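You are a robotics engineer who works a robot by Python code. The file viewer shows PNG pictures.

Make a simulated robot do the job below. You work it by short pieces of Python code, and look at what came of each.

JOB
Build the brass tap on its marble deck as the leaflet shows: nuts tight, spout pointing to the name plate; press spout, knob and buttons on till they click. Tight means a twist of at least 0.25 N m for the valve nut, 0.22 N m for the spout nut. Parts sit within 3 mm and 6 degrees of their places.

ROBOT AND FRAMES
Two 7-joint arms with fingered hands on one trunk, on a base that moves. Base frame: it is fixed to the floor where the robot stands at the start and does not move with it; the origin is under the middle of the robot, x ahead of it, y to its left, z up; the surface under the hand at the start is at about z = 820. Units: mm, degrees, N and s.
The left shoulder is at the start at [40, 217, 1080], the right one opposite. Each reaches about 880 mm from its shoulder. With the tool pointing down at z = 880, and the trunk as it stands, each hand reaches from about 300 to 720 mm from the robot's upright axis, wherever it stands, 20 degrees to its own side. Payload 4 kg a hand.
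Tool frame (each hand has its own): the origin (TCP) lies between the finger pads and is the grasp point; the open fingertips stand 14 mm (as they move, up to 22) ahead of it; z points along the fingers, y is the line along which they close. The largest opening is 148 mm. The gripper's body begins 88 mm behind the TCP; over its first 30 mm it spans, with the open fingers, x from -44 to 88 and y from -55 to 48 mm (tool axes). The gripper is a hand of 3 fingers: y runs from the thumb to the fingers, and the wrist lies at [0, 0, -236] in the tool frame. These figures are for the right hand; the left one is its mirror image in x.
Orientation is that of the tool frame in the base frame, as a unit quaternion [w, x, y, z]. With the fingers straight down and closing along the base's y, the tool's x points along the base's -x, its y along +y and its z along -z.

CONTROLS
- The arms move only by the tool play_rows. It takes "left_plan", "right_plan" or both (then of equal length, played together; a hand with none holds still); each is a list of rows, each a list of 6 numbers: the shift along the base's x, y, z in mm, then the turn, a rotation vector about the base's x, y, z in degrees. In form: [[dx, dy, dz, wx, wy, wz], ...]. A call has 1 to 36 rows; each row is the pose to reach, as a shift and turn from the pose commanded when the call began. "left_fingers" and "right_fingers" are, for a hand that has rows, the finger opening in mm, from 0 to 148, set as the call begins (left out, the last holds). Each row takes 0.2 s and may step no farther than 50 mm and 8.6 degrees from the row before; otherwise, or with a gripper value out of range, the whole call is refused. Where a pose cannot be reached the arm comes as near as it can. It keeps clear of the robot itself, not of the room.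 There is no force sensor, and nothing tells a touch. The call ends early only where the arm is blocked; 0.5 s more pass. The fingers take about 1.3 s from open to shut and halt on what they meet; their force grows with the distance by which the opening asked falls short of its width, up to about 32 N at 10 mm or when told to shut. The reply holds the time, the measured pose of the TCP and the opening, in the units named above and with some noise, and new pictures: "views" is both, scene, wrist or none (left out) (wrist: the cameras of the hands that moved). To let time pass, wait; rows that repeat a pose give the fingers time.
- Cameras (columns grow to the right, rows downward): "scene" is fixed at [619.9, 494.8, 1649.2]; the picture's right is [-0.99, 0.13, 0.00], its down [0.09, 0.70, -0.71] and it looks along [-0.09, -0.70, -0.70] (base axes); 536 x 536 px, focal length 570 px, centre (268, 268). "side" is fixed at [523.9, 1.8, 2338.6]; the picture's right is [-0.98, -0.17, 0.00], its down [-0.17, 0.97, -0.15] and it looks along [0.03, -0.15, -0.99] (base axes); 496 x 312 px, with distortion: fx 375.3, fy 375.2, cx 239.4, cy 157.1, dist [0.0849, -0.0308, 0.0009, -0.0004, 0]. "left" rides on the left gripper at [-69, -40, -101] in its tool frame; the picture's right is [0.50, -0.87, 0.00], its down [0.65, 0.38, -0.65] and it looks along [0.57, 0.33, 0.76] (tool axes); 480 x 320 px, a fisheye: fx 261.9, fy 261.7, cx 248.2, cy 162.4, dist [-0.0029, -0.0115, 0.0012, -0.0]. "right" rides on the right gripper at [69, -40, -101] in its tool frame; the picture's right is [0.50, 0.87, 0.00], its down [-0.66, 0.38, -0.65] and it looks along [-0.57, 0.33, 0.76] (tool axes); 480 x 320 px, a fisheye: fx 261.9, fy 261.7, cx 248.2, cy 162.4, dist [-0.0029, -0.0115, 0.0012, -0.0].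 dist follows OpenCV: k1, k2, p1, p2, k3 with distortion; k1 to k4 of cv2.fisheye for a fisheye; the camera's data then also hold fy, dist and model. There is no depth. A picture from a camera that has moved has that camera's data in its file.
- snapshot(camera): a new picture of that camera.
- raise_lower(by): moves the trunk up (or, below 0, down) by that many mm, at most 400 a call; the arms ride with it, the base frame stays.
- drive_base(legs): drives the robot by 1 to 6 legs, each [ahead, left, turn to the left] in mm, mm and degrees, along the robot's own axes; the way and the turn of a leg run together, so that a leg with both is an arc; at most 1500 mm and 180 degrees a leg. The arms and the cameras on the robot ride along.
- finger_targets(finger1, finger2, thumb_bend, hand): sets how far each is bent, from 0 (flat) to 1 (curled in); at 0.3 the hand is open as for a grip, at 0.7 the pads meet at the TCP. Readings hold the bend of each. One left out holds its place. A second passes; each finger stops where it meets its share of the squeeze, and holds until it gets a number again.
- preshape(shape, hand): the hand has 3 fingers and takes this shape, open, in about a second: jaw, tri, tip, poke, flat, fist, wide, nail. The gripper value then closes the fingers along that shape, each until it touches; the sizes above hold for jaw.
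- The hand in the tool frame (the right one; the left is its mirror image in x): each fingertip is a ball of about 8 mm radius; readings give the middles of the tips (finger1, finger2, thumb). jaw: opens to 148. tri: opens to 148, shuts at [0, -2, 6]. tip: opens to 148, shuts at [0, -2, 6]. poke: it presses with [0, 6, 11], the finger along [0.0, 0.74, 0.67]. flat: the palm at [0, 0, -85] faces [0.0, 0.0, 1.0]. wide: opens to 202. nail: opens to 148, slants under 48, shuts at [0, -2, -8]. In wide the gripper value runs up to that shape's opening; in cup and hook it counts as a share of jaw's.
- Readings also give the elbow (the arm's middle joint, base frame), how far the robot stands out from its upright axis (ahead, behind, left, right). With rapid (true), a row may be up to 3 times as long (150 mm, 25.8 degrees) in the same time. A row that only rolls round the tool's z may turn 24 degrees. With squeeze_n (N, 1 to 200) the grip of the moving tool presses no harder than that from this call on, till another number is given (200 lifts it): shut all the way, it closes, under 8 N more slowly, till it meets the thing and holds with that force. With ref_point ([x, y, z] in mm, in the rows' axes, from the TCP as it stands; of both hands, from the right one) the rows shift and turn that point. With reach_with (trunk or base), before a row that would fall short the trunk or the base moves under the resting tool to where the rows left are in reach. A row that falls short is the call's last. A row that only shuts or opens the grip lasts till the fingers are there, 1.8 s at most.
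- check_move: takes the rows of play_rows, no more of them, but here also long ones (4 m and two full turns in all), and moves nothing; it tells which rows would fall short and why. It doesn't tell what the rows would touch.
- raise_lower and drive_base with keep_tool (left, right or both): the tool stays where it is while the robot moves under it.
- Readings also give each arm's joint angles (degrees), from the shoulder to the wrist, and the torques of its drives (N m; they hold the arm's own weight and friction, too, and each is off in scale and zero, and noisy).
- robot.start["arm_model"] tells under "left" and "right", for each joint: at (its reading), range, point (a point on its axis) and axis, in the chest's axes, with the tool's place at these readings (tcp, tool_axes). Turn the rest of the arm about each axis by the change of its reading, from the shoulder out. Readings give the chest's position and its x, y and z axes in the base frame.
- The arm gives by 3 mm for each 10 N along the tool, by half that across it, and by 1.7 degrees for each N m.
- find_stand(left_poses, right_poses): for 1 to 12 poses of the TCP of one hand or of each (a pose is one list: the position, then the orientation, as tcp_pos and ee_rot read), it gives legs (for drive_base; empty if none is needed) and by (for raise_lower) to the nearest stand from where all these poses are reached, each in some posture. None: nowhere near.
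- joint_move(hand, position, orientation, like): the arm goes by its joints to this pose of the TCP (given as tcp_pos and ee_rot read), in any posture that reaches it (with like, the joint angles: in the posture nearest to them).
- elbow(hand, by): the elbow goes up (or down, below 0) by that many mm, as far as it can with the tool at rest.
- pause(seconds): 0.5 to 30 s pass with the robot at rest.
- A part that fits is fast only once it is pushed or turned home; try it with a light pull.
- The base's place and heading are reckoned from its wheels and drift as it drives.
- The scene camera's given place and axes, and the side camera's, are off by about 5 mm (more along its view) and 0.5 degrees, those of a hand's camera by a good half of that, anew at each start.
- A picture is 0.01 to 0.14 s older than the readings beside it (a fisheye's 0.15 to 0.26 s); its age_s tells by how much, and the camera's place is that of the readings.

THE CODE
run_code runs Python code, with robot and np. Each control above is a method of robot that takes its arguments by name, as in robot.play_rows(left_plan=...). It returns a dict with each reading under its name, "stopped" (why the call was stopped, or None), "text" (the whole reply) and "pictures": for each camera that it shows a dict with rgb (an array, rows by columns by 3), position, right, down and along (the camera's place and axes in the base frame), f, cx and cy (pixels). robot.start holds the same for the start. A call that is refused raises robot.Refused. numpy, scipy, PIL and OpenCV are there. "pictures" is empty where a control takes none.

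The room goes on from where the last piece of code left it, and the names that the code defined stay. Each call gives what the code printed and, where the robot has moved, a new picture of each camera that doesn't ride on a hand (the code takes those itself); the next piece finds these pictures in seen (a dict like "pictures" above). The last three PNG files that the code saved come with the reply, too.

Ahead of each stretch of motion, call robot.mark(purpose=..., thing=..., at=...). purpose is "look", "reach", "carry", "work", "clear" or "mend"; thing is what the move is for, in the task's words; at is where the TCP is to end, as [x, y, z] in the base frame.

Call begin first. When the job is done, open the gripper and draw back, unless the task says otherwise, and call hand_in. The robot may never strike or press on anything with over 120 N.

Request:
begin()

```text
The code runs in /workdir/runs/start0.
time: 0.0
left_tcp_pos: [542.8, 273.4, 1046.3]
left_ee_rot: [0.0, 0.0, 1.0, 0.0]
left_width: 148.0
left_shape: jaw
left_bend: [0.3, 0.3, 0.3]
left_fingertips: [[-70.7, 40.9, 5.8], [71.8, 40.8, 5.5], [-0.2, -81.7, 6.3]]
left_joint angles: [116.9, 38.8, -98.2, 77.9, -117.7, 128.9, -96.5]
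left_joint torques: [17.89, -3.09, 7.35, -1.82, -0.02, 0.05, 0.17]
left_elbow: [310.1, 421.5, 1216.4]
right_tcp_pos: [492.9, -169.9, 1027.7]
right_ee_rot: [-0.001, 0.0, 1.0, 0.0]
right_width: 148.1
right_shape: jaw
right_bend: [0.3, 0.3, 0.3]
right_fingertips: [[70.6, 41.0, 5.5], [-71.5, 40.7, 6.2], [-0.1, -82.1, 6.3]]
right_joint angles: [112.0, 34.0, -89.1, 94.0, -115.7, 126.9, 107.1]
right_joint torques: [17.55, -1.54, 5.94, -2.3, 0.01, 0.03, -0.07]
right_elbow: [334.0, -396.4, 1203.6]
trunk travel left (down, up): [-250.0, 256.0]
robot x, y, heading: [0.7, 0.3, 0.1]
stands out: [638.0, 276.0, 495.0, 462.0]
chest position: [5.3, -0.0, 1079.2]
chest axes: [[1.0, 0.0, -0.0048], [0.0, 1.0, -0.0003], [0.0048, 0.0003, 1.0]]
at 0 s; pictures: scene, side
```

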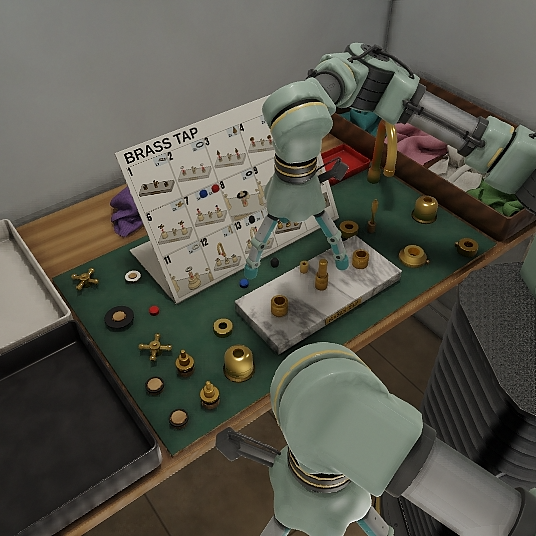

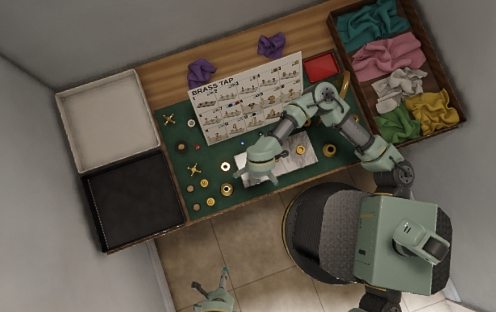

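```python
import numpy as np, cv2, os
from PIL import Image
print(robot.start.keys())
print(robot.start['arm_model'])
print(robot.start['text'])
P={}
for c in ['scene','side','left','right']:
    r=robot.snapshot(camera=c)
    P[c]=r['pictures'][c]
    print(c,{k:v for k,v in P[c].items() if k!='rgb'})
def save(name,img,s=1,box=None):
    im=Image.fromarray(np.asarray(img).astype(np.uint8))
    if box: im=im.crop(box)
    if s!=1: im=im.resize((int(im.width*s),int(im.height*s)),Image.LANCZOS)
    im.save(name)
save('a.png',P['scene']['rgb'],3,(40,80,536,480))
save('b.png',P['right']['rgb'],3)
save('c.png',P['left']['rgb'],2)
print(os.getcwd())
```

```text
dict_keys(['stopped', 'text', 'time', 'left_tcp_pos', 'left_ee_rot', 'left_width', 'left_shape', 'left_bend', 'left_fingertips', 'left_joint angles', 'left_joint torques', 'left_elbow', 'right_tcp_pos', 'right_ee_rot', 'right_width', 'right_shape', 'right_bend', 'right_fingertips', 'right_joint angles', 'right_joint torques', 'right_elbow', 'trunk travel left (down, up)', 'robot x, y, heading', 'stands out', 'chest position', 'chest axes', 'pictures', 'arm_model'])
{'left': {'at': [116.87, 38.82, -98.18, 77.94, -117.72, 128.88, -96.49], 'range': [[-66.0, 170.0], [-23.0, 147.0], [-147.0, 147.0], [2.0, 144.0], [-164.0, 164.0], [-164.0, 164.0], [-172.0, 172.0]], 'point': [[34.8, 146.1, 1.0], [34.8, 216.3, 1.1], [110.8, 284.9, 40.0], [306.6, 422.0, 135.7], [389.6, 389.8, 165.3], [530.9, 272.1, 208.3], [531.4, 272.1, 153.3]], 'axis': [[0.0, -1.0, -0.0003], [-0.4563, -0.0002, 0.8898], [-0.6933, -0.6267, -0.3557], [0.3724, 0.1111, -0.9214], [-0.7482, 0.6233, -0.2272], [-0.1033, 0.8604, 0.499], [-0.0087, 0.0003, 1.0]], 'slides': [False, False, False, False, False, False, False], 'tcp': [533.0, 272.0, -27.4], 'tool_axes': [[-1.0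, -0.0011, -0.0087], [-0.0011, 1.0, -0.0003], [0.0087, -0.0003, -1.0]]}, 'right': {'at': [112.02, 33.98, -89.13, 93.98, -115.75, 126.85, 107.11], 'range': [[-66.0, 170.0], [-23.0, 147.0], [-147.0, 147.0], [2.0, 144.0], [-164.0, 164.0], [-164.0, 164.0], [-172.0, 172.0]], 'point': [[34.8, -146.7, 1.0], [34.8, -216.9, 0.9], [118.9, -278.1, 35.4], [330.4, -396.1, 122.6], [395.1, -334.2, 150.6], [481.4, -170.6, 189.1], [481.8, -170.6, 134.1]], 'axis': [[0.0, -1.0, -0.0003], [0.3794, 0.0003, -0.9252], [0.7672, -0.5591, 0.3144], [-0.3872, -0.0129, 0.9219], [0.4568, 0.8659, 0.204], [-0.2505, 0.828, -0.5017], [0.0083, 0.0007, -1.0]], 'slides': [False, False, False, False, False, False, False], 'tcp': [483.3, -170.5, -46.5], 'tool_axes': [[-1.0, 0.0001, -0.0083], [0.0001, 1.0, 0.0007], [0.0083, 0.0007, -1.0]]}}
time: 0.0
left_tcp_pos: [542.8, 273.4, 1046.3]
left_ee_rot: [0.0, 0.0, 1.0, 0.0]
left_width: 148.0
left_shape: jaw
left_bend: [0.3, 0.3, 0.3]
left_fingertips: [[-70.7, 40.9, 5.8], [71.8, 40.8, 5.5], [-0.2, -81.7, 6.3]]
left_joint angles: [116.9, 38.8, -98.2, 77.9, -117.7, 128.9, -96.5]
left_joint torques: [17.89, -3.09, 7.35, -1.82, -0.02, 0.05, 0.17]
left_elbow: [310.1, 421.5, 1216.4]
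right_tcp_pos: [492.9, -169.9, 1027.7]
right_ee_rot: [-0.001, 0.0, 1.0, 0.0]
right_width: 148.1
right_shape: jaw
right_bend: [0.3, 0.3, 0.3]
right_fingertips: [[70.6, 41.0, 5.5], [-71.5, 40.7, 6.2], [-0.1, -82.1, 6.3]]
right_joint angles: [112.0, 34.0, -89.1, 94.0, -115.7, 126.9, 107.1]
right_joint torques: [17.55, -1.54, 5.94, -2.3, 0.01, 0.03, -0.07]
right_elbow: [334.0, -396.4, 1203.6]
trunk travel left (down, up): [-250.0, 256.0]
robot x, y, heading: [0.7, 0.3, 0.1]
stands out: [638.0, 276.0, 495.0, 462.0]
chest position: [5.3, -0.0, 1079.2]
chest axes: [[1.0, 0.0, -0.0048], [0.0, 1.0, -0.0003], [0.0048, 0.0003, 1.0]]
scene {'position': array([ 619.9,  494.8, 1649.2]), 'right': array([-0.9911,  0.1334,  0.    ]), 'down': array([ 0.094 ,  0.6984, -0.7095]), 'along': array([-0.0946, -0.7032, -0.7047]), 'f': 570.2, 'cx': 268.0, 'cy': 268.0, 'age_s': 0.098}
side {'position': array([5.2390e+02, 1.8000e+00, 2.3386e+03]), 'right': array([-0.9848, -0.1735,  0.    ]), 'down': array([-0.1714,  0.9731, -0.1542]), 'along': array([ 0.0268, -0.1519, -0.988 ]), 'f': 375.3, 'cx': 239.4, 'cy': 157.1, 'fy': 375.2, 'dist': array([ 0.0849, -0.0308,  0.0009, -0.0004,  0.    ]), 'model': 'radial', 'age_s': 0.113}
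left {'position': array([ 611.8,  232.6, 1147.8]), 'right': array([-0.5006, -0.8657,  0.0022]), 'down': array([-0.6538,  0.3797,  0.6544]), 'along': array([-0.5674,  0.3261, -0.7561]), 'f': 261.9, 'cx': 248.2, 'cy': 162.4, 'fy': 261.7, 'dist': array([-0.0029, -0.0115,  0.0012, -0.    ]), 'model': 'fisheye', 'age_s': 0.175}
right {'position': array([ 425.8, -209.7, 1128.1]), 'right': array([-4.999e-01,  8.661e-01, -2.000e-04]), 'down': array([0.656 , 0.3787, 0.6528]), 'along': array([ 0.5655,  0.3263, -0.7574]), 'f': 261.9, 'cx': 248.2, 'cy': 162.4, 'fy': 261.7, 'dist': array([-0.0029, -0.0115,  0.0012, -0.    ]), 'model': 'fisheye', 'age_s': 0.205}
/workdir/runs/start0
at 0 s; pictures: a.png, b.png, c.png
```

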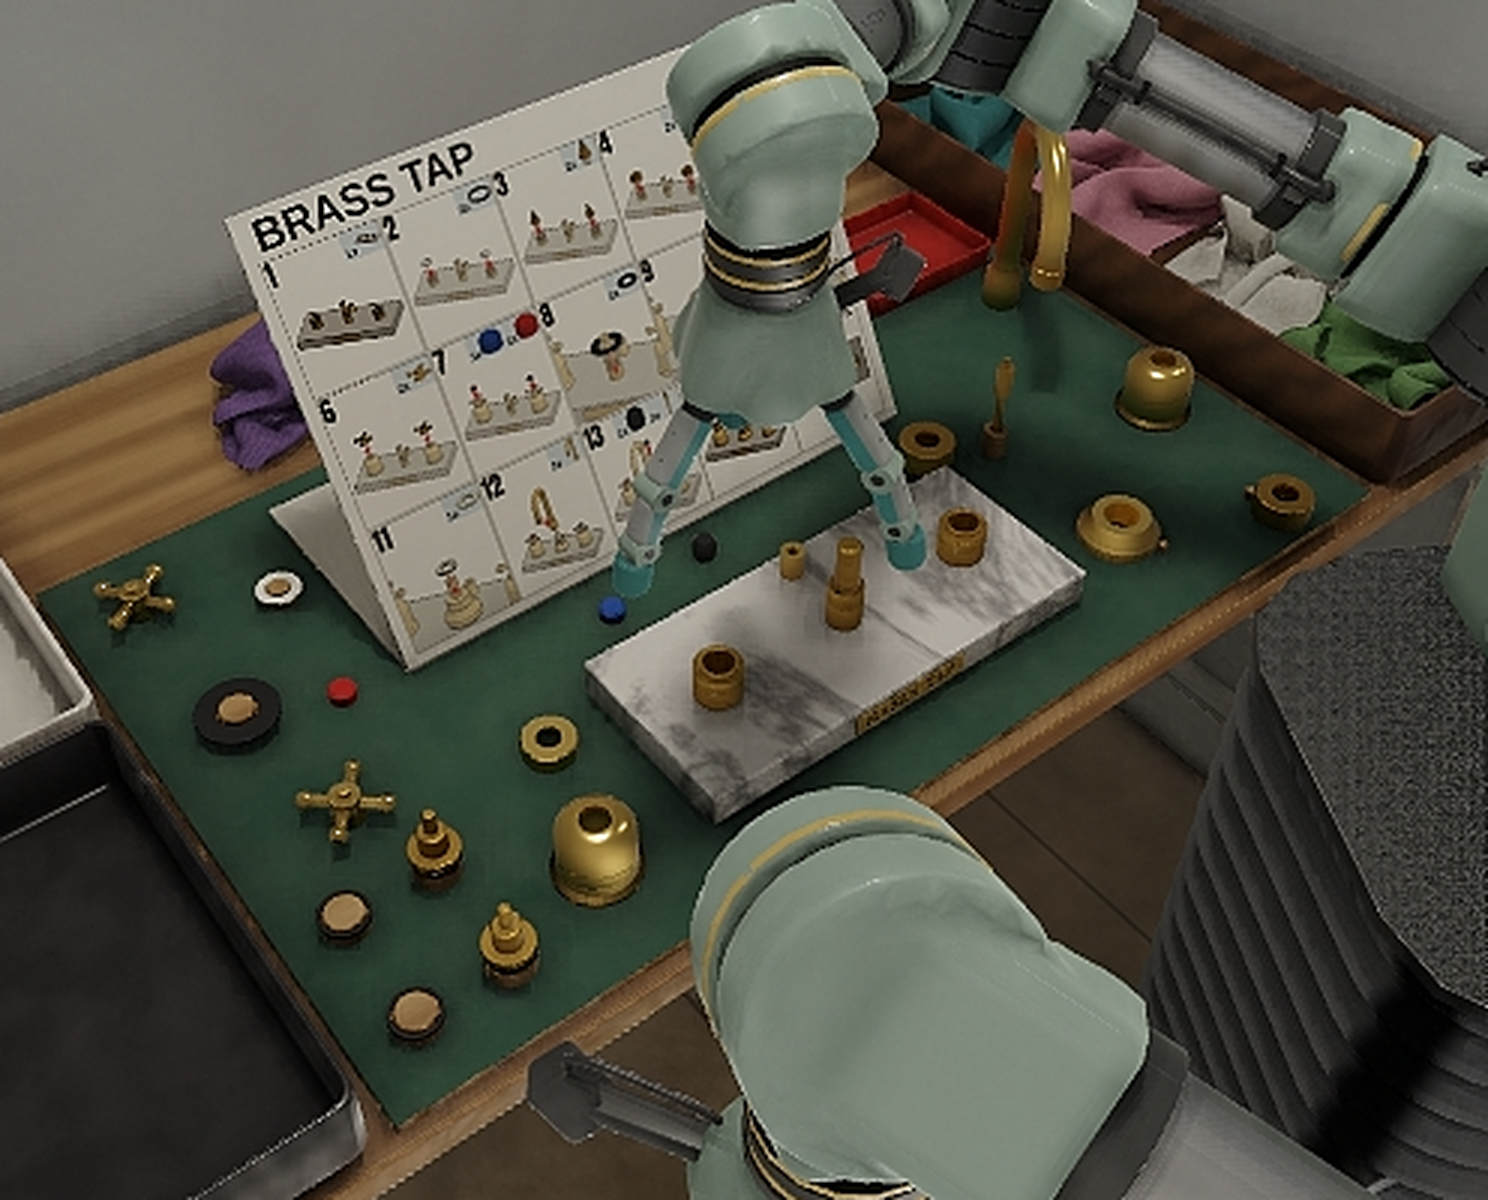

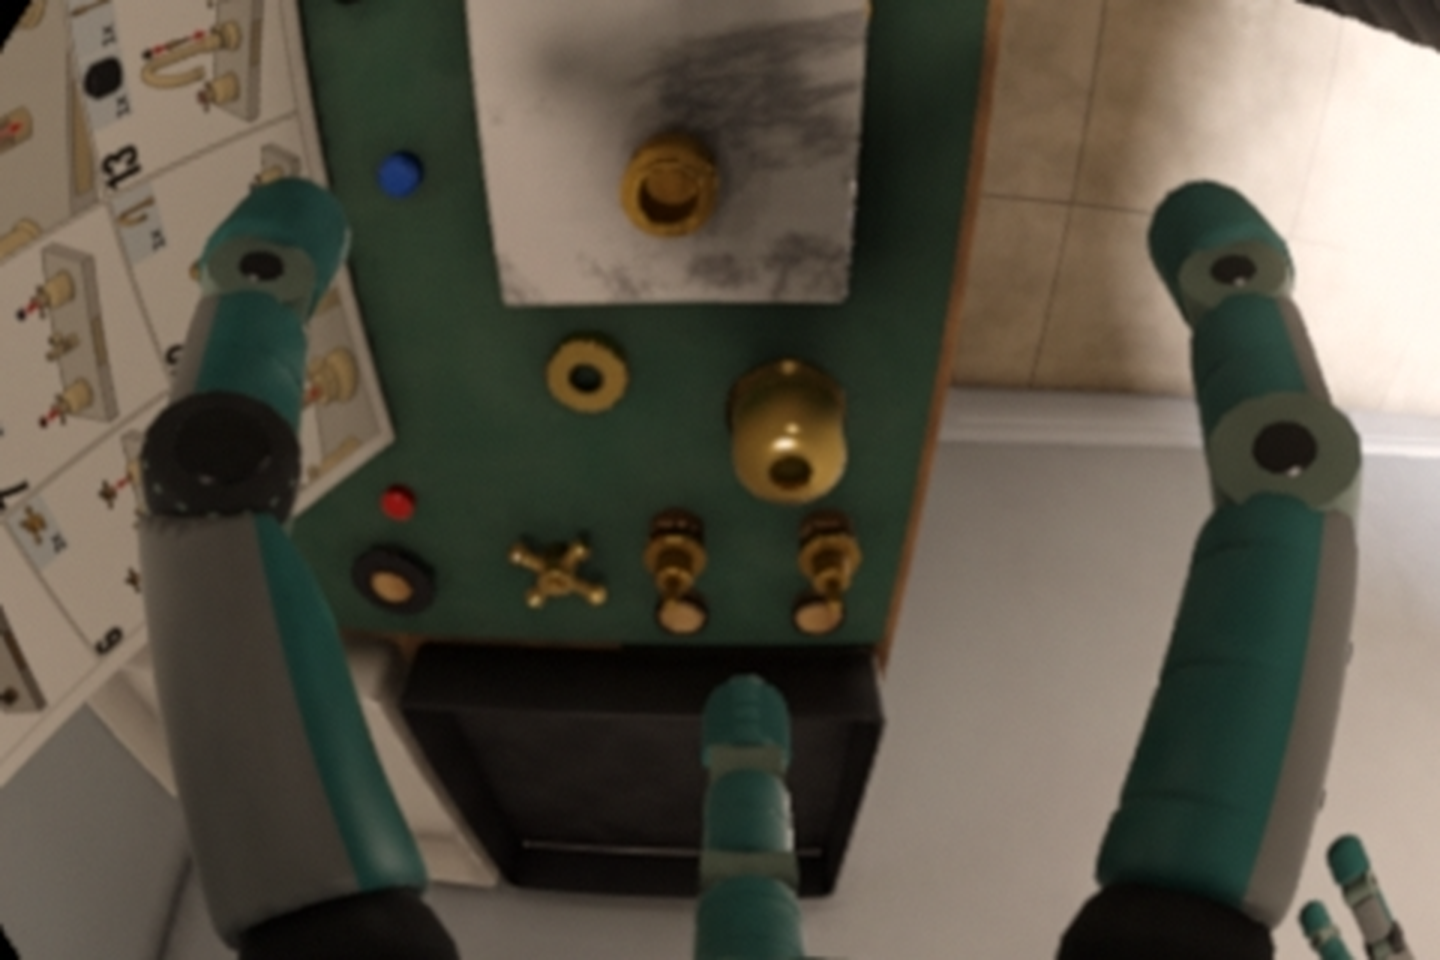

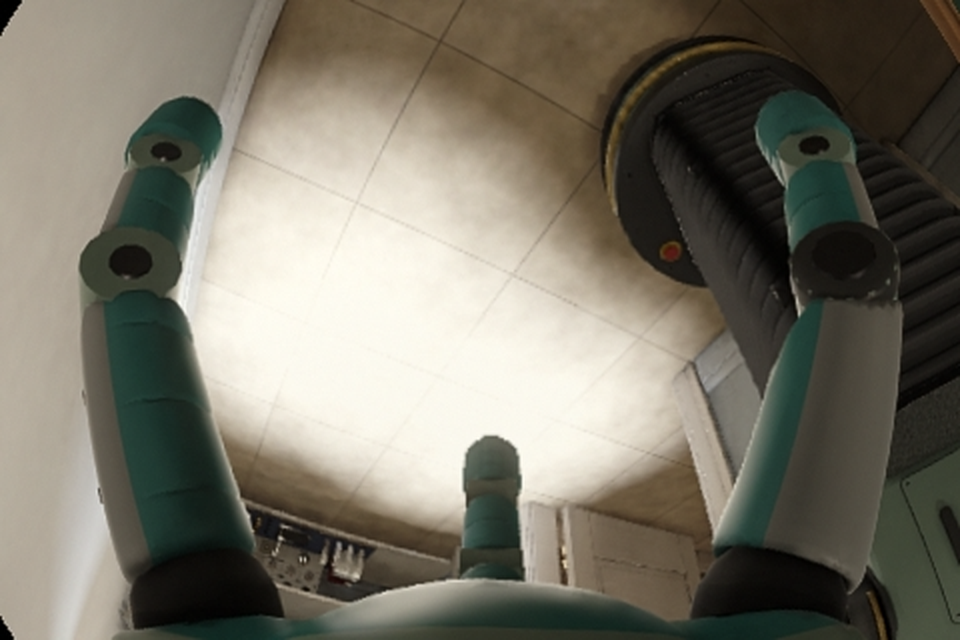

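```python
from scipy.spatial.transform import Rotation as Rot
def camR(c): return np.array([c['right'],c['down'],c['along']],float)
def proj(c,X):
    X=np.asarray(X,float); sh=X.shape; X=X.reshape(-1,3)
    p=(X-np.array(c['position']))@camR(c).T
    fx=c['f']; fy=c.get('fy',fx); m=c.get('model')
    if m=='fisheye':
        r=np.hypot(p[:,0],p[:,1]); th=np.arctan2(r,p[:,2]); k=c['dist']
        td=th*(1+k[0]*th**2+k[1]*th**4+k[2]*th**6+k[3]*th**8)
        s=td/np.maximum(r,1e-9); u=p[:,0]*s; v=p[:,1]*s
    else:
        u=p[:,0]/p[:,2]; v=p[:,1]/p[:,2]
        if m=='radial':
            k1,k2,p1,p2,k3=c['dist']; r2=u*u+v*v; g=1+k1*r2+k2*r2**2+k3*r2**3
            u,v=u*g+2*p1*u*v+p2*(r2+2*u*u), v*g+p1*(r2+2*v*v)+2*p2*u*v
    return np.stack([u*fx+c['cx'],v*fy+c['cy']],-1).reshape(sh[:-1]+(2,))
def ray(c,uv):
    uv=np.asarray(uv,float); fx=c['f']; fy=c.get('fy',fx); m=c.get('model')
    u=(uv[0]-c['cx'])/fx; v=(uv[1]-c['cy'])/fy
    if m=='fisheye':
        td=np.hypot(u,v); th=td; k=c['dist']
        for _ in range(20): th=td/(1+k[0]*th**2+k[1]*th**4+k[2]*th**6+k[3]*th**8)
        d=np.array([u/max(td,1e-9)*np.sin(th),v/max(td,1e-9)*np.sin(th),np.cos(th)])
    elif m=='radial':
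        k1,k2,p1,p2,k3=c['dist']; x,y=u,v
        for _ in range(30):
            r2=x*x+y*y; g=1+k1*r2+k2*r2**2+k3*r2**3
            x=(u-2*p1*x*y-p2*(r2+2*x*x))/g; y=(v-p1*(r2+2*y*y)-2*p2*x*y)/g
        d=np.array([x,y,1])
    else: d=np.array([u,v,1.])
    d=camR(c).T@d
    return d/np.linalg.norm(d)
def onz(c,uv,z):
    d=ray(c,uv); o=np.array(c['position'],float)
    return o+d*(z-o[2])/d[2]
def tri(obs):
    A=np.zeros((3,3)); b=np.zeros(3)
    for c,uv in obs:
        d=ray(c,uv); M=np.eye(3)-np.outer(d,d); A+=M; b+=M@np.array(c['position'])
    X=np.linalg.solve(A,b)
    return X,[np.round(proj(c,X)-np.array(uv),2) for c,uv in obs]
def avg(cam,n=8):
    acc=None
    for i in range(n):
        p=robot.snapshot(camera=cam)['pictures'][cam]
        if acc is None: acc=p['rgb'].astype(float); pos=[p['position']]; Rs=[camR(p)]
        else: acc+=p['rgb']; pos.append(p['position']); Rs.append(camR(p))
    q=dict(p); q['rgb']=acc/n; q['position']=np.mean(pos,0)
    U,_,Vt=np.linalg.svd(np.mean(Rs,0)); R=U@Vt
    q['right'],q['down'],q['along']=R
    return q
S0=avg('scene',12); D0=avg('side',12); R0=avg('right',12)
def gam(img,g=0.7): return 255*(np.clip(img,0,255)/255.)**g
save('a.png',gam(S0['rgb'],0.8),6,(105,85,345,310))
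save('b.png',gam(D0['rgb'],0.8),6,(150,40,380,230))
for n,uv in dict(FL=(134+40,1128/3+80),BL=(38/3+40,594/3+80),FR=(1370/3+40,490/3+80)).items():
    print(n,onz(S0,uv,820))
```

```text
FL [708.02425607  57.59928384 820.        ]
BL [ 945.15844513 -362.34085379  820.        ]
FR [   9.52931513 -341.64878368  820.        ]
at 0 s; pictures: a.png, b.png
```

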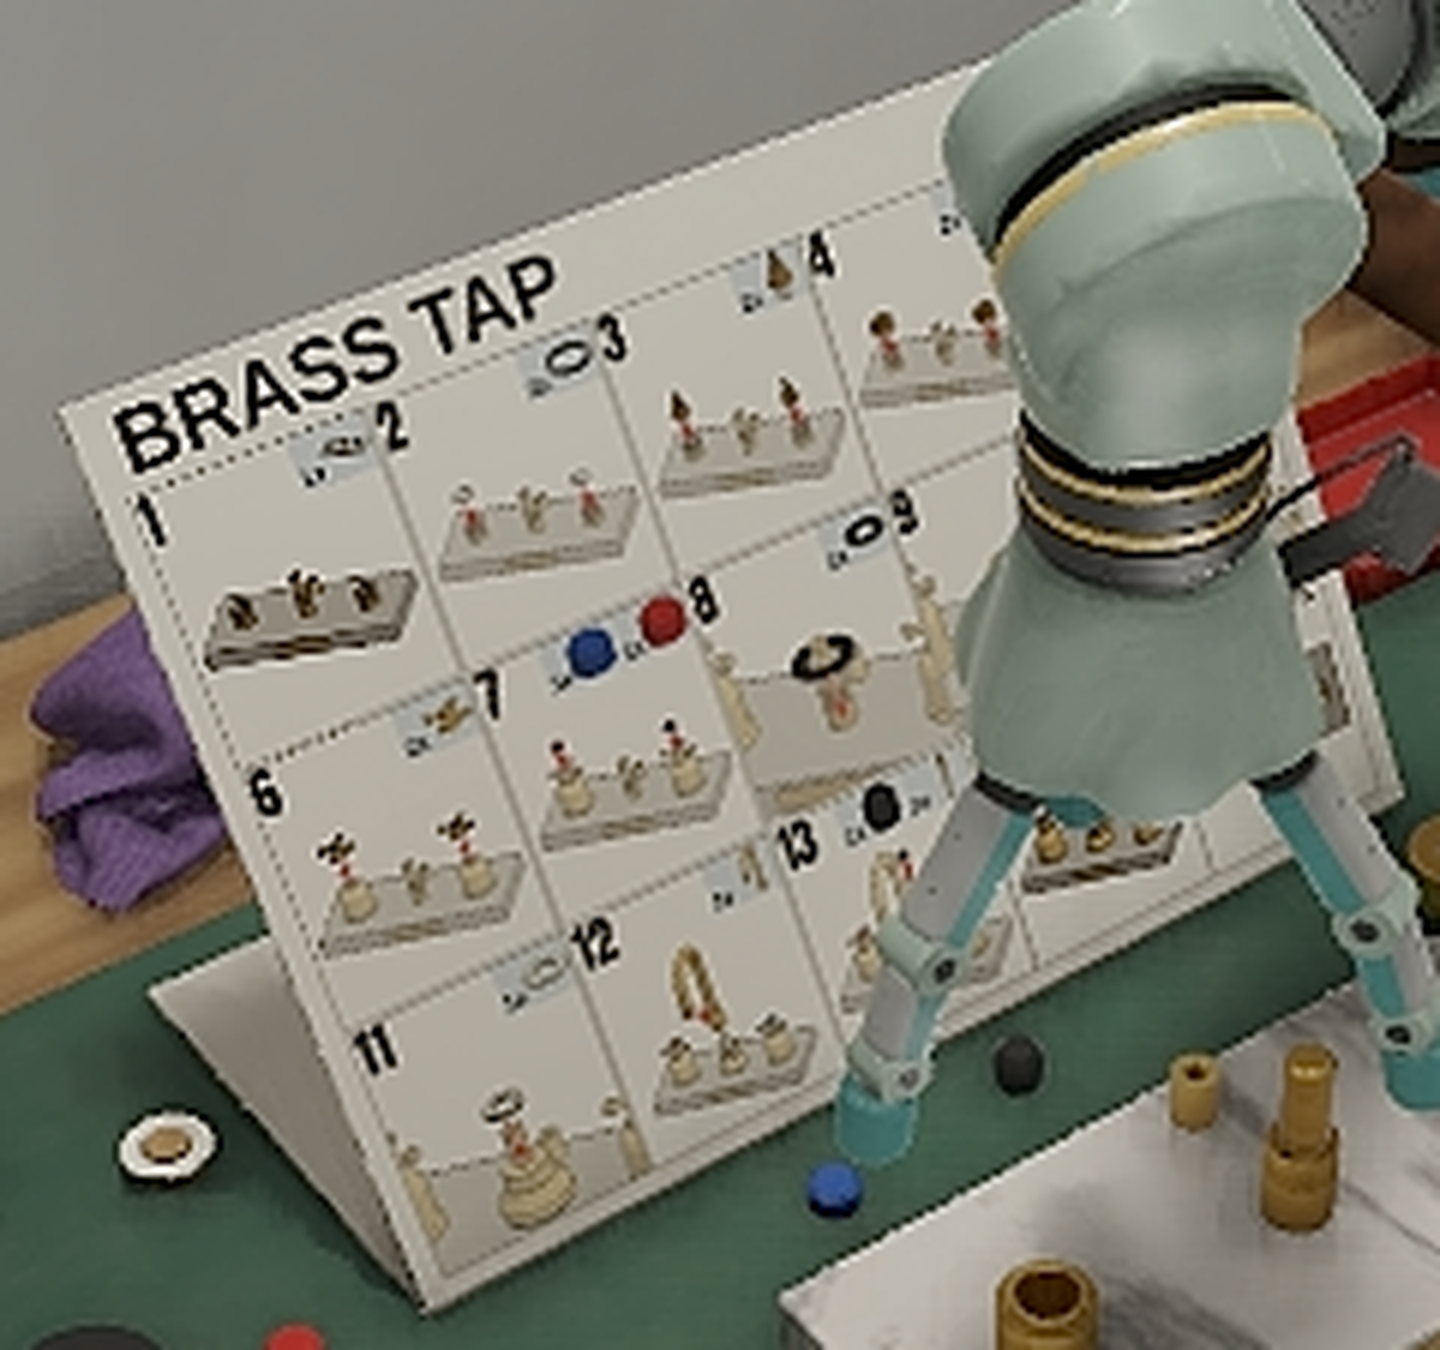

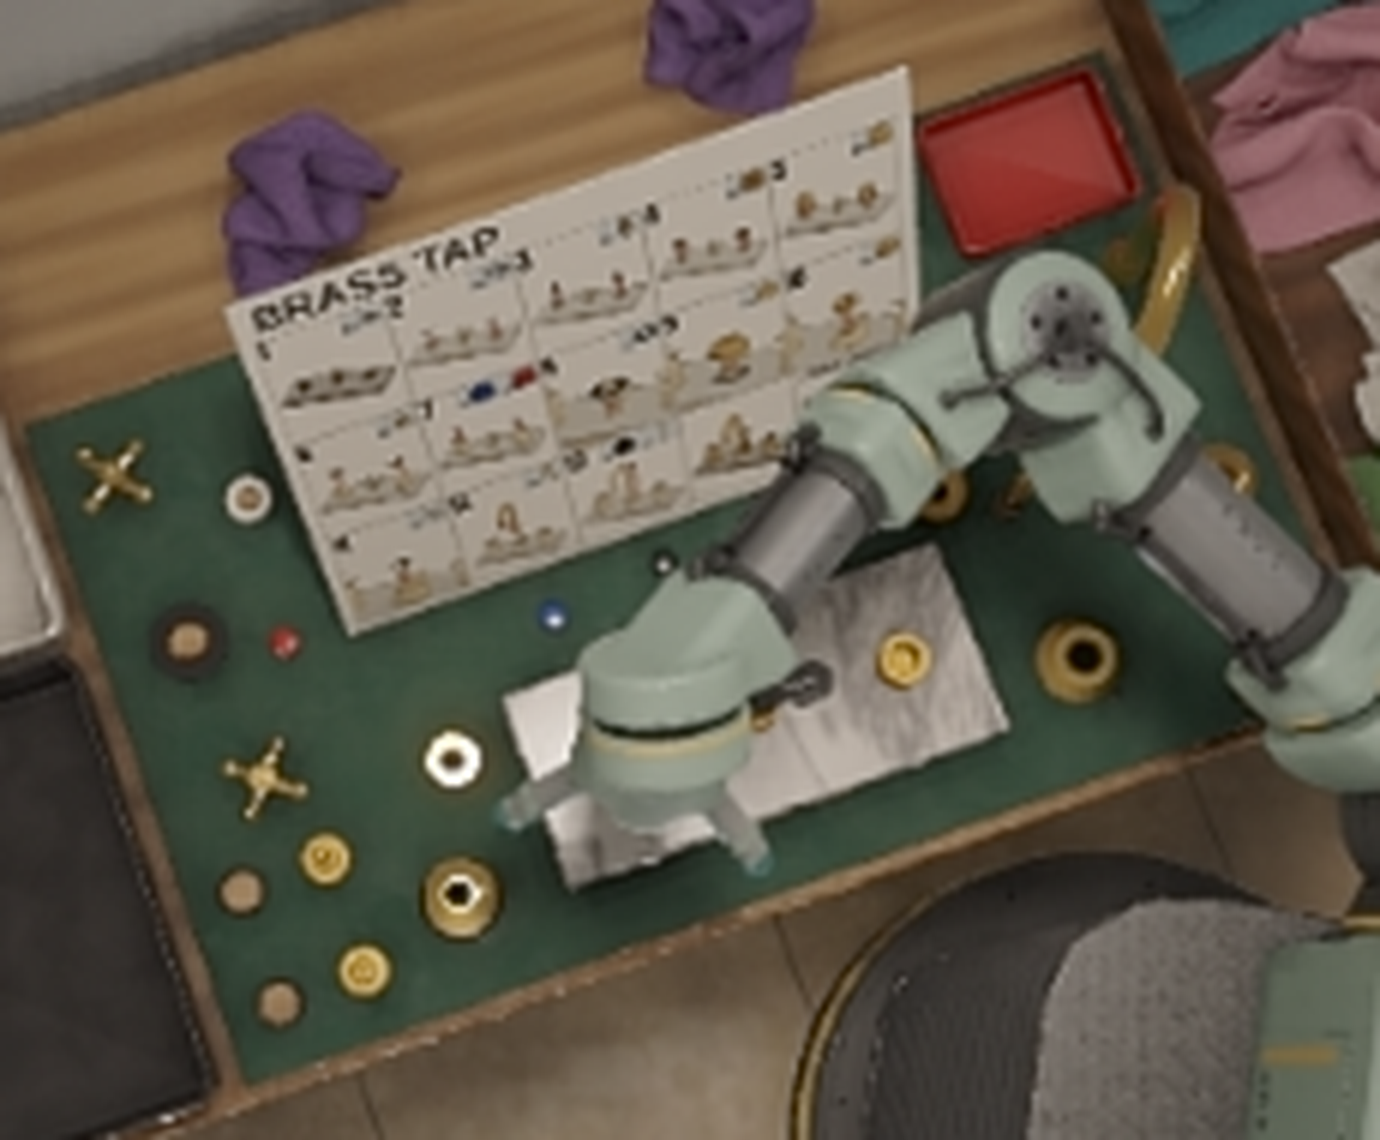

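```python
save('a.png',gam(S0['rgb'],0.7),7,(60,255,270,440))
save('b.png',gam(S0['rgb'],0.7),7,(290,110,500,335))
save('c.png',gam(R0['rgb'],0.65),6,(90,30,320,220))
```

```text
at 0 s; pictures: a.png, b.png, c.png
```

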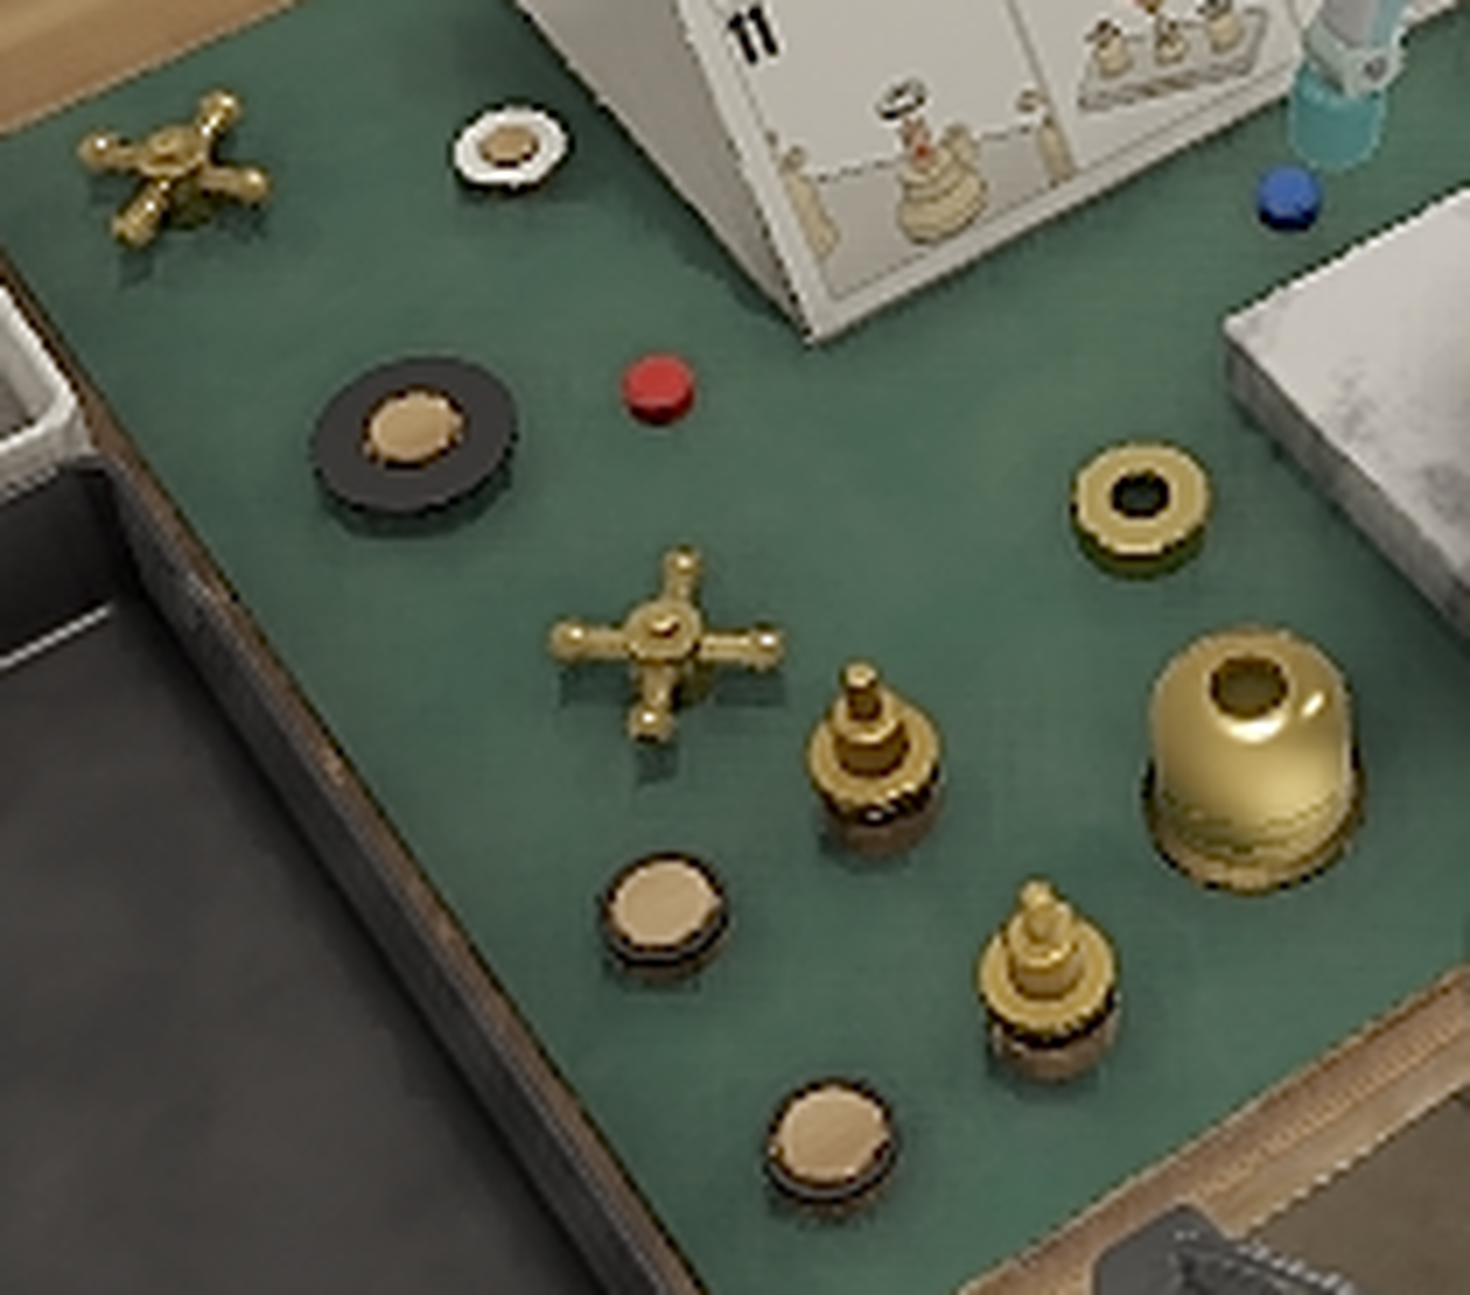

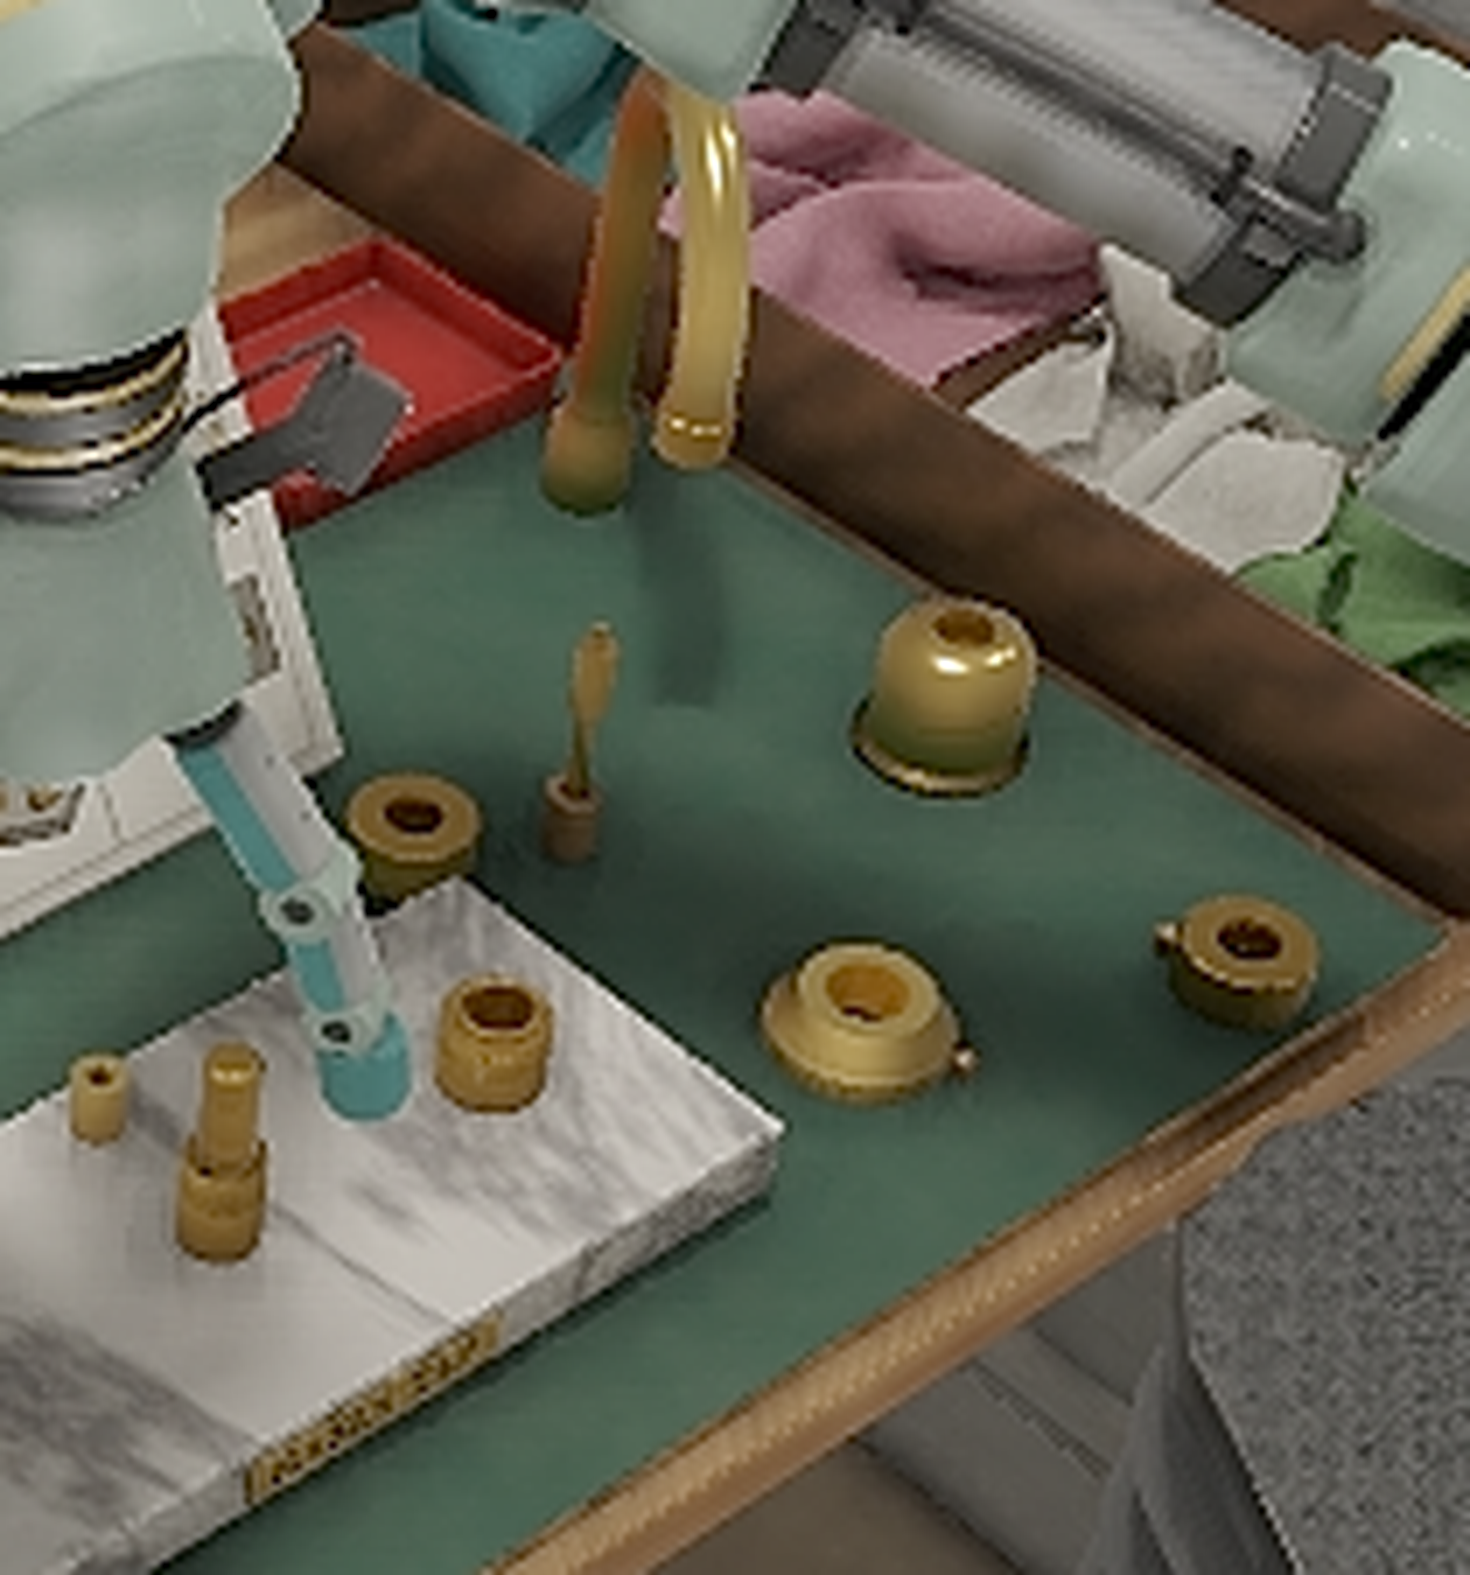

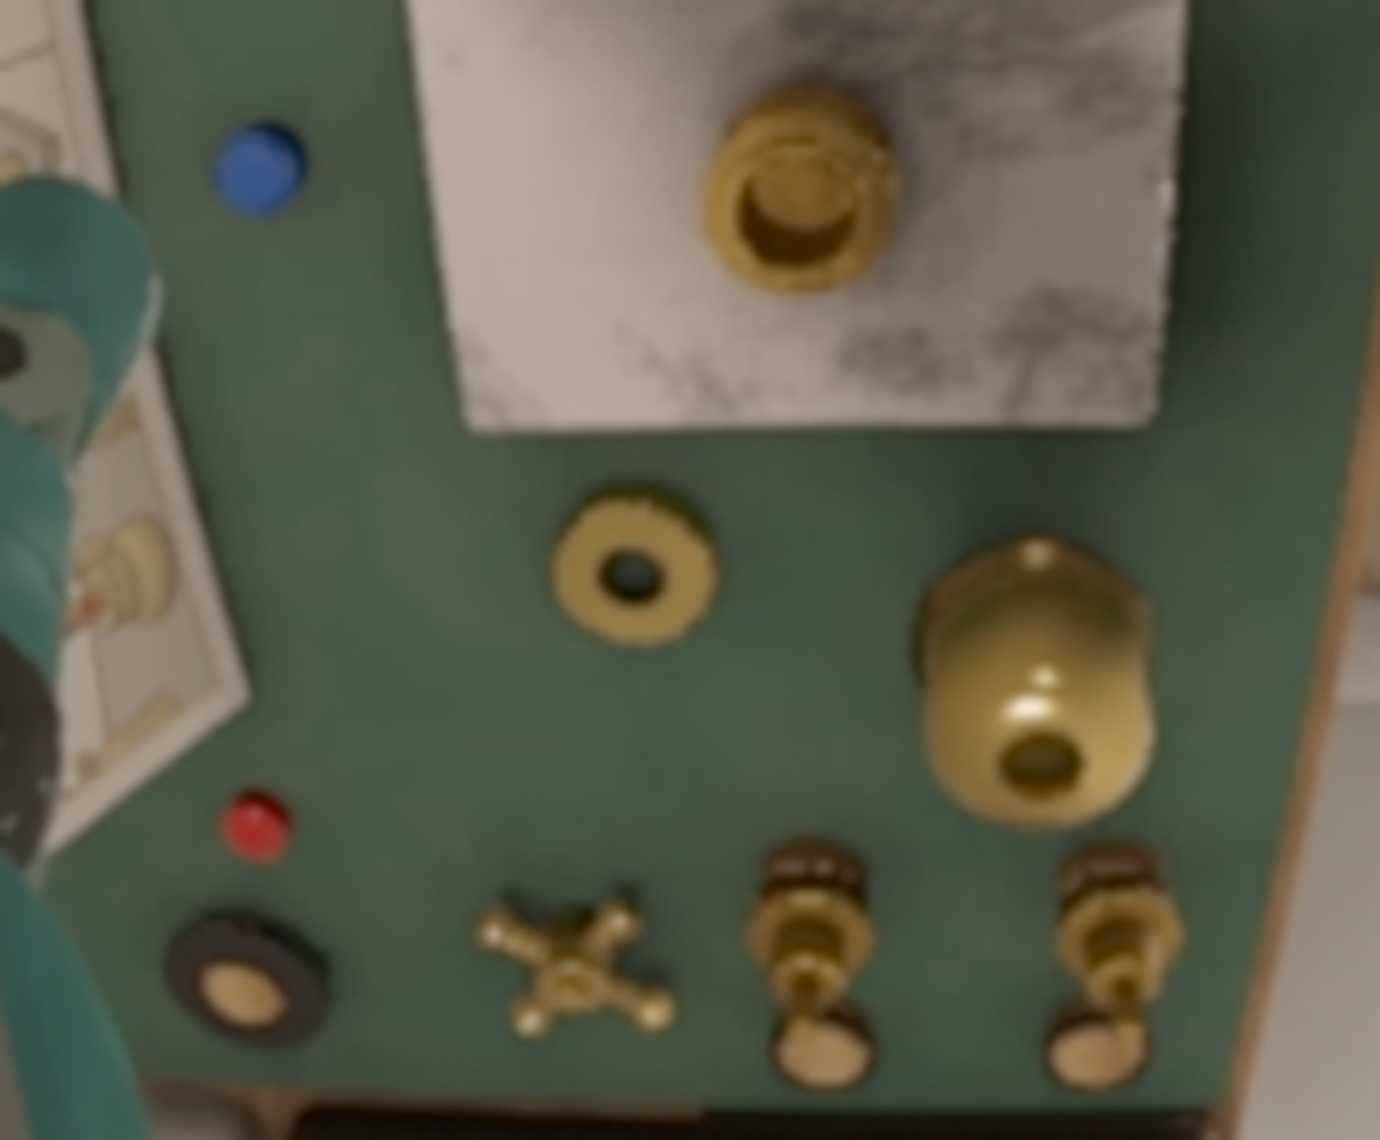

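```python
def A(p): return (60+p[0]/7,255+p[1]/7)
def B(p): return (290+p[0]/7,110+p[1]/7)
def C(p): return (90+p[0]/6,30+p[1]/6)
def Dd(p): return (150+p[0]/6,40+p[1]/6)
def E(p): return (40+p[0]/3,80+p[1]/3)
obs0={
'handleA':[(S0,A((178,150))),(D0,Dd((114,477)))],
'white':[(S0,A((508,146))),(D0,Dd((248,498)))],
'black':[(S0,A((412,427))),(D0,Dd((187,641))),(R0,C((243,995)))],
'red':[(S0,A((658,380))),(D0,Dd((285,641))),(R0,C((256,830)))],
'handleB':[(S0,A((663,626))),(D0,Dd((265,779))),(R0,C((574,988)))],
'valve1':[(S0,A((860,678))),(D0,Dd((323,858)))],
'valve2':[(S0,A((1037,893))),(D0,Dd((363,971)))],
'O1':[(S0,A((665,902))),(D0,Dd((241,890))),(R0,C((825,1055)))],
'O2':[(S0,A((833,1128))),(D0,Dd((279,1003))),(R0,C((1097,1055)))],
'nutL':[(S0,A((1141,497))),(D0,Dd((452,760))),(R0,C((635,572)))],
'bellL':[(S0,A((1248,686))),(D0,Dd((458,893))),(R0,C((1041,762)))],
'blue':[(S0,A((1289,190))),(D0,Dd((553,615))),(R0,C((256,175)))],
'deckBL':[(S0,A((1226,325))),(D0,Dd((503,695))),(R0,C((470,433)))],
'deckFL':[(S0,E((718,790))),(D0,Dd((574,888))),(R0,C((1155,425)))],
'deckFR':[(S0,B((783,1128))),(D0,Dd((1010,727)))],
'deckBR':[(S0,B((456,878))),(D0,Dd((935,543)))],
'bodyL':[(S0,E((718,660))),(R0,C((798,205)))],
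'bodyR':[(S0,B((497,1003))),(D0,Dd((905,660)))],
'flange':[(S0,B((868,988))),(D0,Dd((1082,657)))],
'knob':[(S0,E((704,543))),(D0,Dd((665,565)))],
'leafBL':[(S0,A((815,340))),(D0,Dd((353,633))),(R0,C((247,697)))],
'leafTL':[(S0,E((224,217))),(D0,Dd((226,308)))],
}
TH=np.radians(29.75); U=np.array([np.cos(TH),np.sin(TH),0]); V=np.array([np.sin(TH),-np.cos(TH),0])
def uv_(X): return np.round([X@U,X@V,X[2]],1)
M0={}
for k,o in obs0.items():
    X,res=tri(o); M0[k]=X; print(k,np.round(X,1),uv_(X),res)
for k,p,z in [('nutB',B((413,817)),845),('nutR',B((1250,940)),845),('bellR',B((965,628)),880),('rodbase',B((570,848)),820),('spoutbase',B((585,490)),820),('riser',B((220,1232)),845),('guide',B((97,1128)),845),('leafBR',B((342,770)),820)]:
    X=onz(S0,p,z); M0[k]=X; print(k,np.round(X,1),uv_(X))
save('a.png',gam(D0['rgb'],0.6),3)
save('b.png',gam(S0['rgb'],0.6),2.5)
```

```text
handleA [ 872.4 -330.5  846.9] [593.4 719.9 846.9] [array([-0.56,  0.01]), array([0.26, 0.03])]
white [ 783.4 -335.5  831.3] [513.6 680.  831.3] [array([-0.42,  0.  ]), array([0.2 , 0.04])]
black [ 803.9 -226.6  843.4] [585.5 595.7 843.4] [array([-1.01, -2.09]), array([-0.2 ,  0.45]), array([ 1.11, -1.55])]
red [ 739.9 -238.2  839.1] [524.2 573.9 839.1] [array([-0.94, -1.93]), array([-0.28,  0.59]), array([ 0.81, -1.8 ])]
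handleB [ 734.8 -143.1  853. ] [566.9 488.8 853. ] [array([-0.27, -2.1 ]), array([-0.64,  0.33]), array([ 1.41, -1.75])]
valve1 [683.3 -98.4 875.4] [544.4 424.5 875.4] [array([ 0.54, -0.01]), array([-0.22, -0.05])]
valve2 [644.4 -31.4 876.1] [543.9 347.  876.1] [array([ 0.81, -0.  ]), array([-0.32, -0.08])]
O1 [736.5 -68.5 842.2] [605.5 424.9 842.2] [array([-1.  , -2.17]), array([-0.39,  0.46]), array([ 1.22, -1.68])]
O2 [698.1  -1.1 842.3] [605.5 347.4 842.3] [array([-0.98, -1.84]), array([-0.49,  0.18]), array([ 1.67, -1.57])]
nutL [ 614.5 -177.8  841.3] [445.3 459.3 841.3] [array([-1.12, -1.71]), array([-0.37,  0.53]), array([ 1.22, -2.31])]
bellL [593.6 -88.8 874.3] [471.3 371.7 874.3] [array([-1.05, -1.92]), array([-0.51,  0.55]), array([ 1.4 , -2.49])]
blue [ 565.2 -286.8  837.8] [348.4 529.5 837.8] [array([-1.47, -1.67]), array([-0.45,  0.72]), array([ 1.15, -3.37])]
deckBL [ 588.4 -223.   856.6] [400.1 485.6 856.6] [array([-1.61, -2.36]), array([-0.55,  0.95]), array([ 1.28, -3.86])]
deckFL [ 520.6 -107.4  862.2] [398.7 351.6 862.2] [array([-0.9 , -1.13]), array([-0.62,  0.16]), array([ 2.17, -2.54])]
deckFR [ 248.4 -266.8  841.6] [ 83.3 354.9 841.6] [array([-0.5 , -0.04]), array([0.22, 0.12])]
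deckBR [ 316.1 -382.5  843.2] [ 84.6 488.9 843.2] [array([-0.63, -0.03]), array([0.3 , 0.14])]
bodyL [ 509.6 -187.4  883. ] [349.5 415.5 883. ] [array([-1.19, -0.54]), array([ 1.96, -1.42])]
bodyR [ 329.1 -292.9  876.3] [140.4 417.6 876.3] [array([-0.27, -0.02]), array([0.12, 0.06])]
flange [ 206.3 -322.2  839.7] [ 19.2 382.1 839.7] [array([-1.09, -0.07]), array([0.49, 0.26])]
knob [ 494.3 -338.6  832.5] [261.1 539.3 832.5] [array([-0.19, -0.01]), array([0.09, 0.03])]
leafBL [ 697.6 -251.1  836.1] [481.  564.2 836.1] [array([-0.72, -2.5 ]), array([-0.69,  0.75]), array([ 1.18, -2.67])]
leafTL [ 773.1 -385.8 1088.6] [ 479.8  718.6 1088.6] [array([-0.24, -0.01]), array([0.12, 0.02])]
nutB [ 321.8 -409.7  845. ] [ 76.  515.3 845. ]
nutR [  87.3 -321.4  845. ] [-83.7 322.4 845. ]
bellR [ 143.6 -435.4  880. ] [-91.3 449.3 880. ]
rodbase [ 266.9 -416.6  820. ] [ 25.  494.1 820. ]
spoutbase [ 212.2 -600.6  820. ] [-113.8  626.7  820. ]
riser [ 415.8 -244.7  845. ] [239.6 418.8 845. ]
guide [ 442.4 -289.3  845. ] [240.5 470.7 845. ]
leafBR [ 329.7 -463.5  820. ] [ 56.3 566.  820. ]
at 0 s; pictures: a.png, b.png
```

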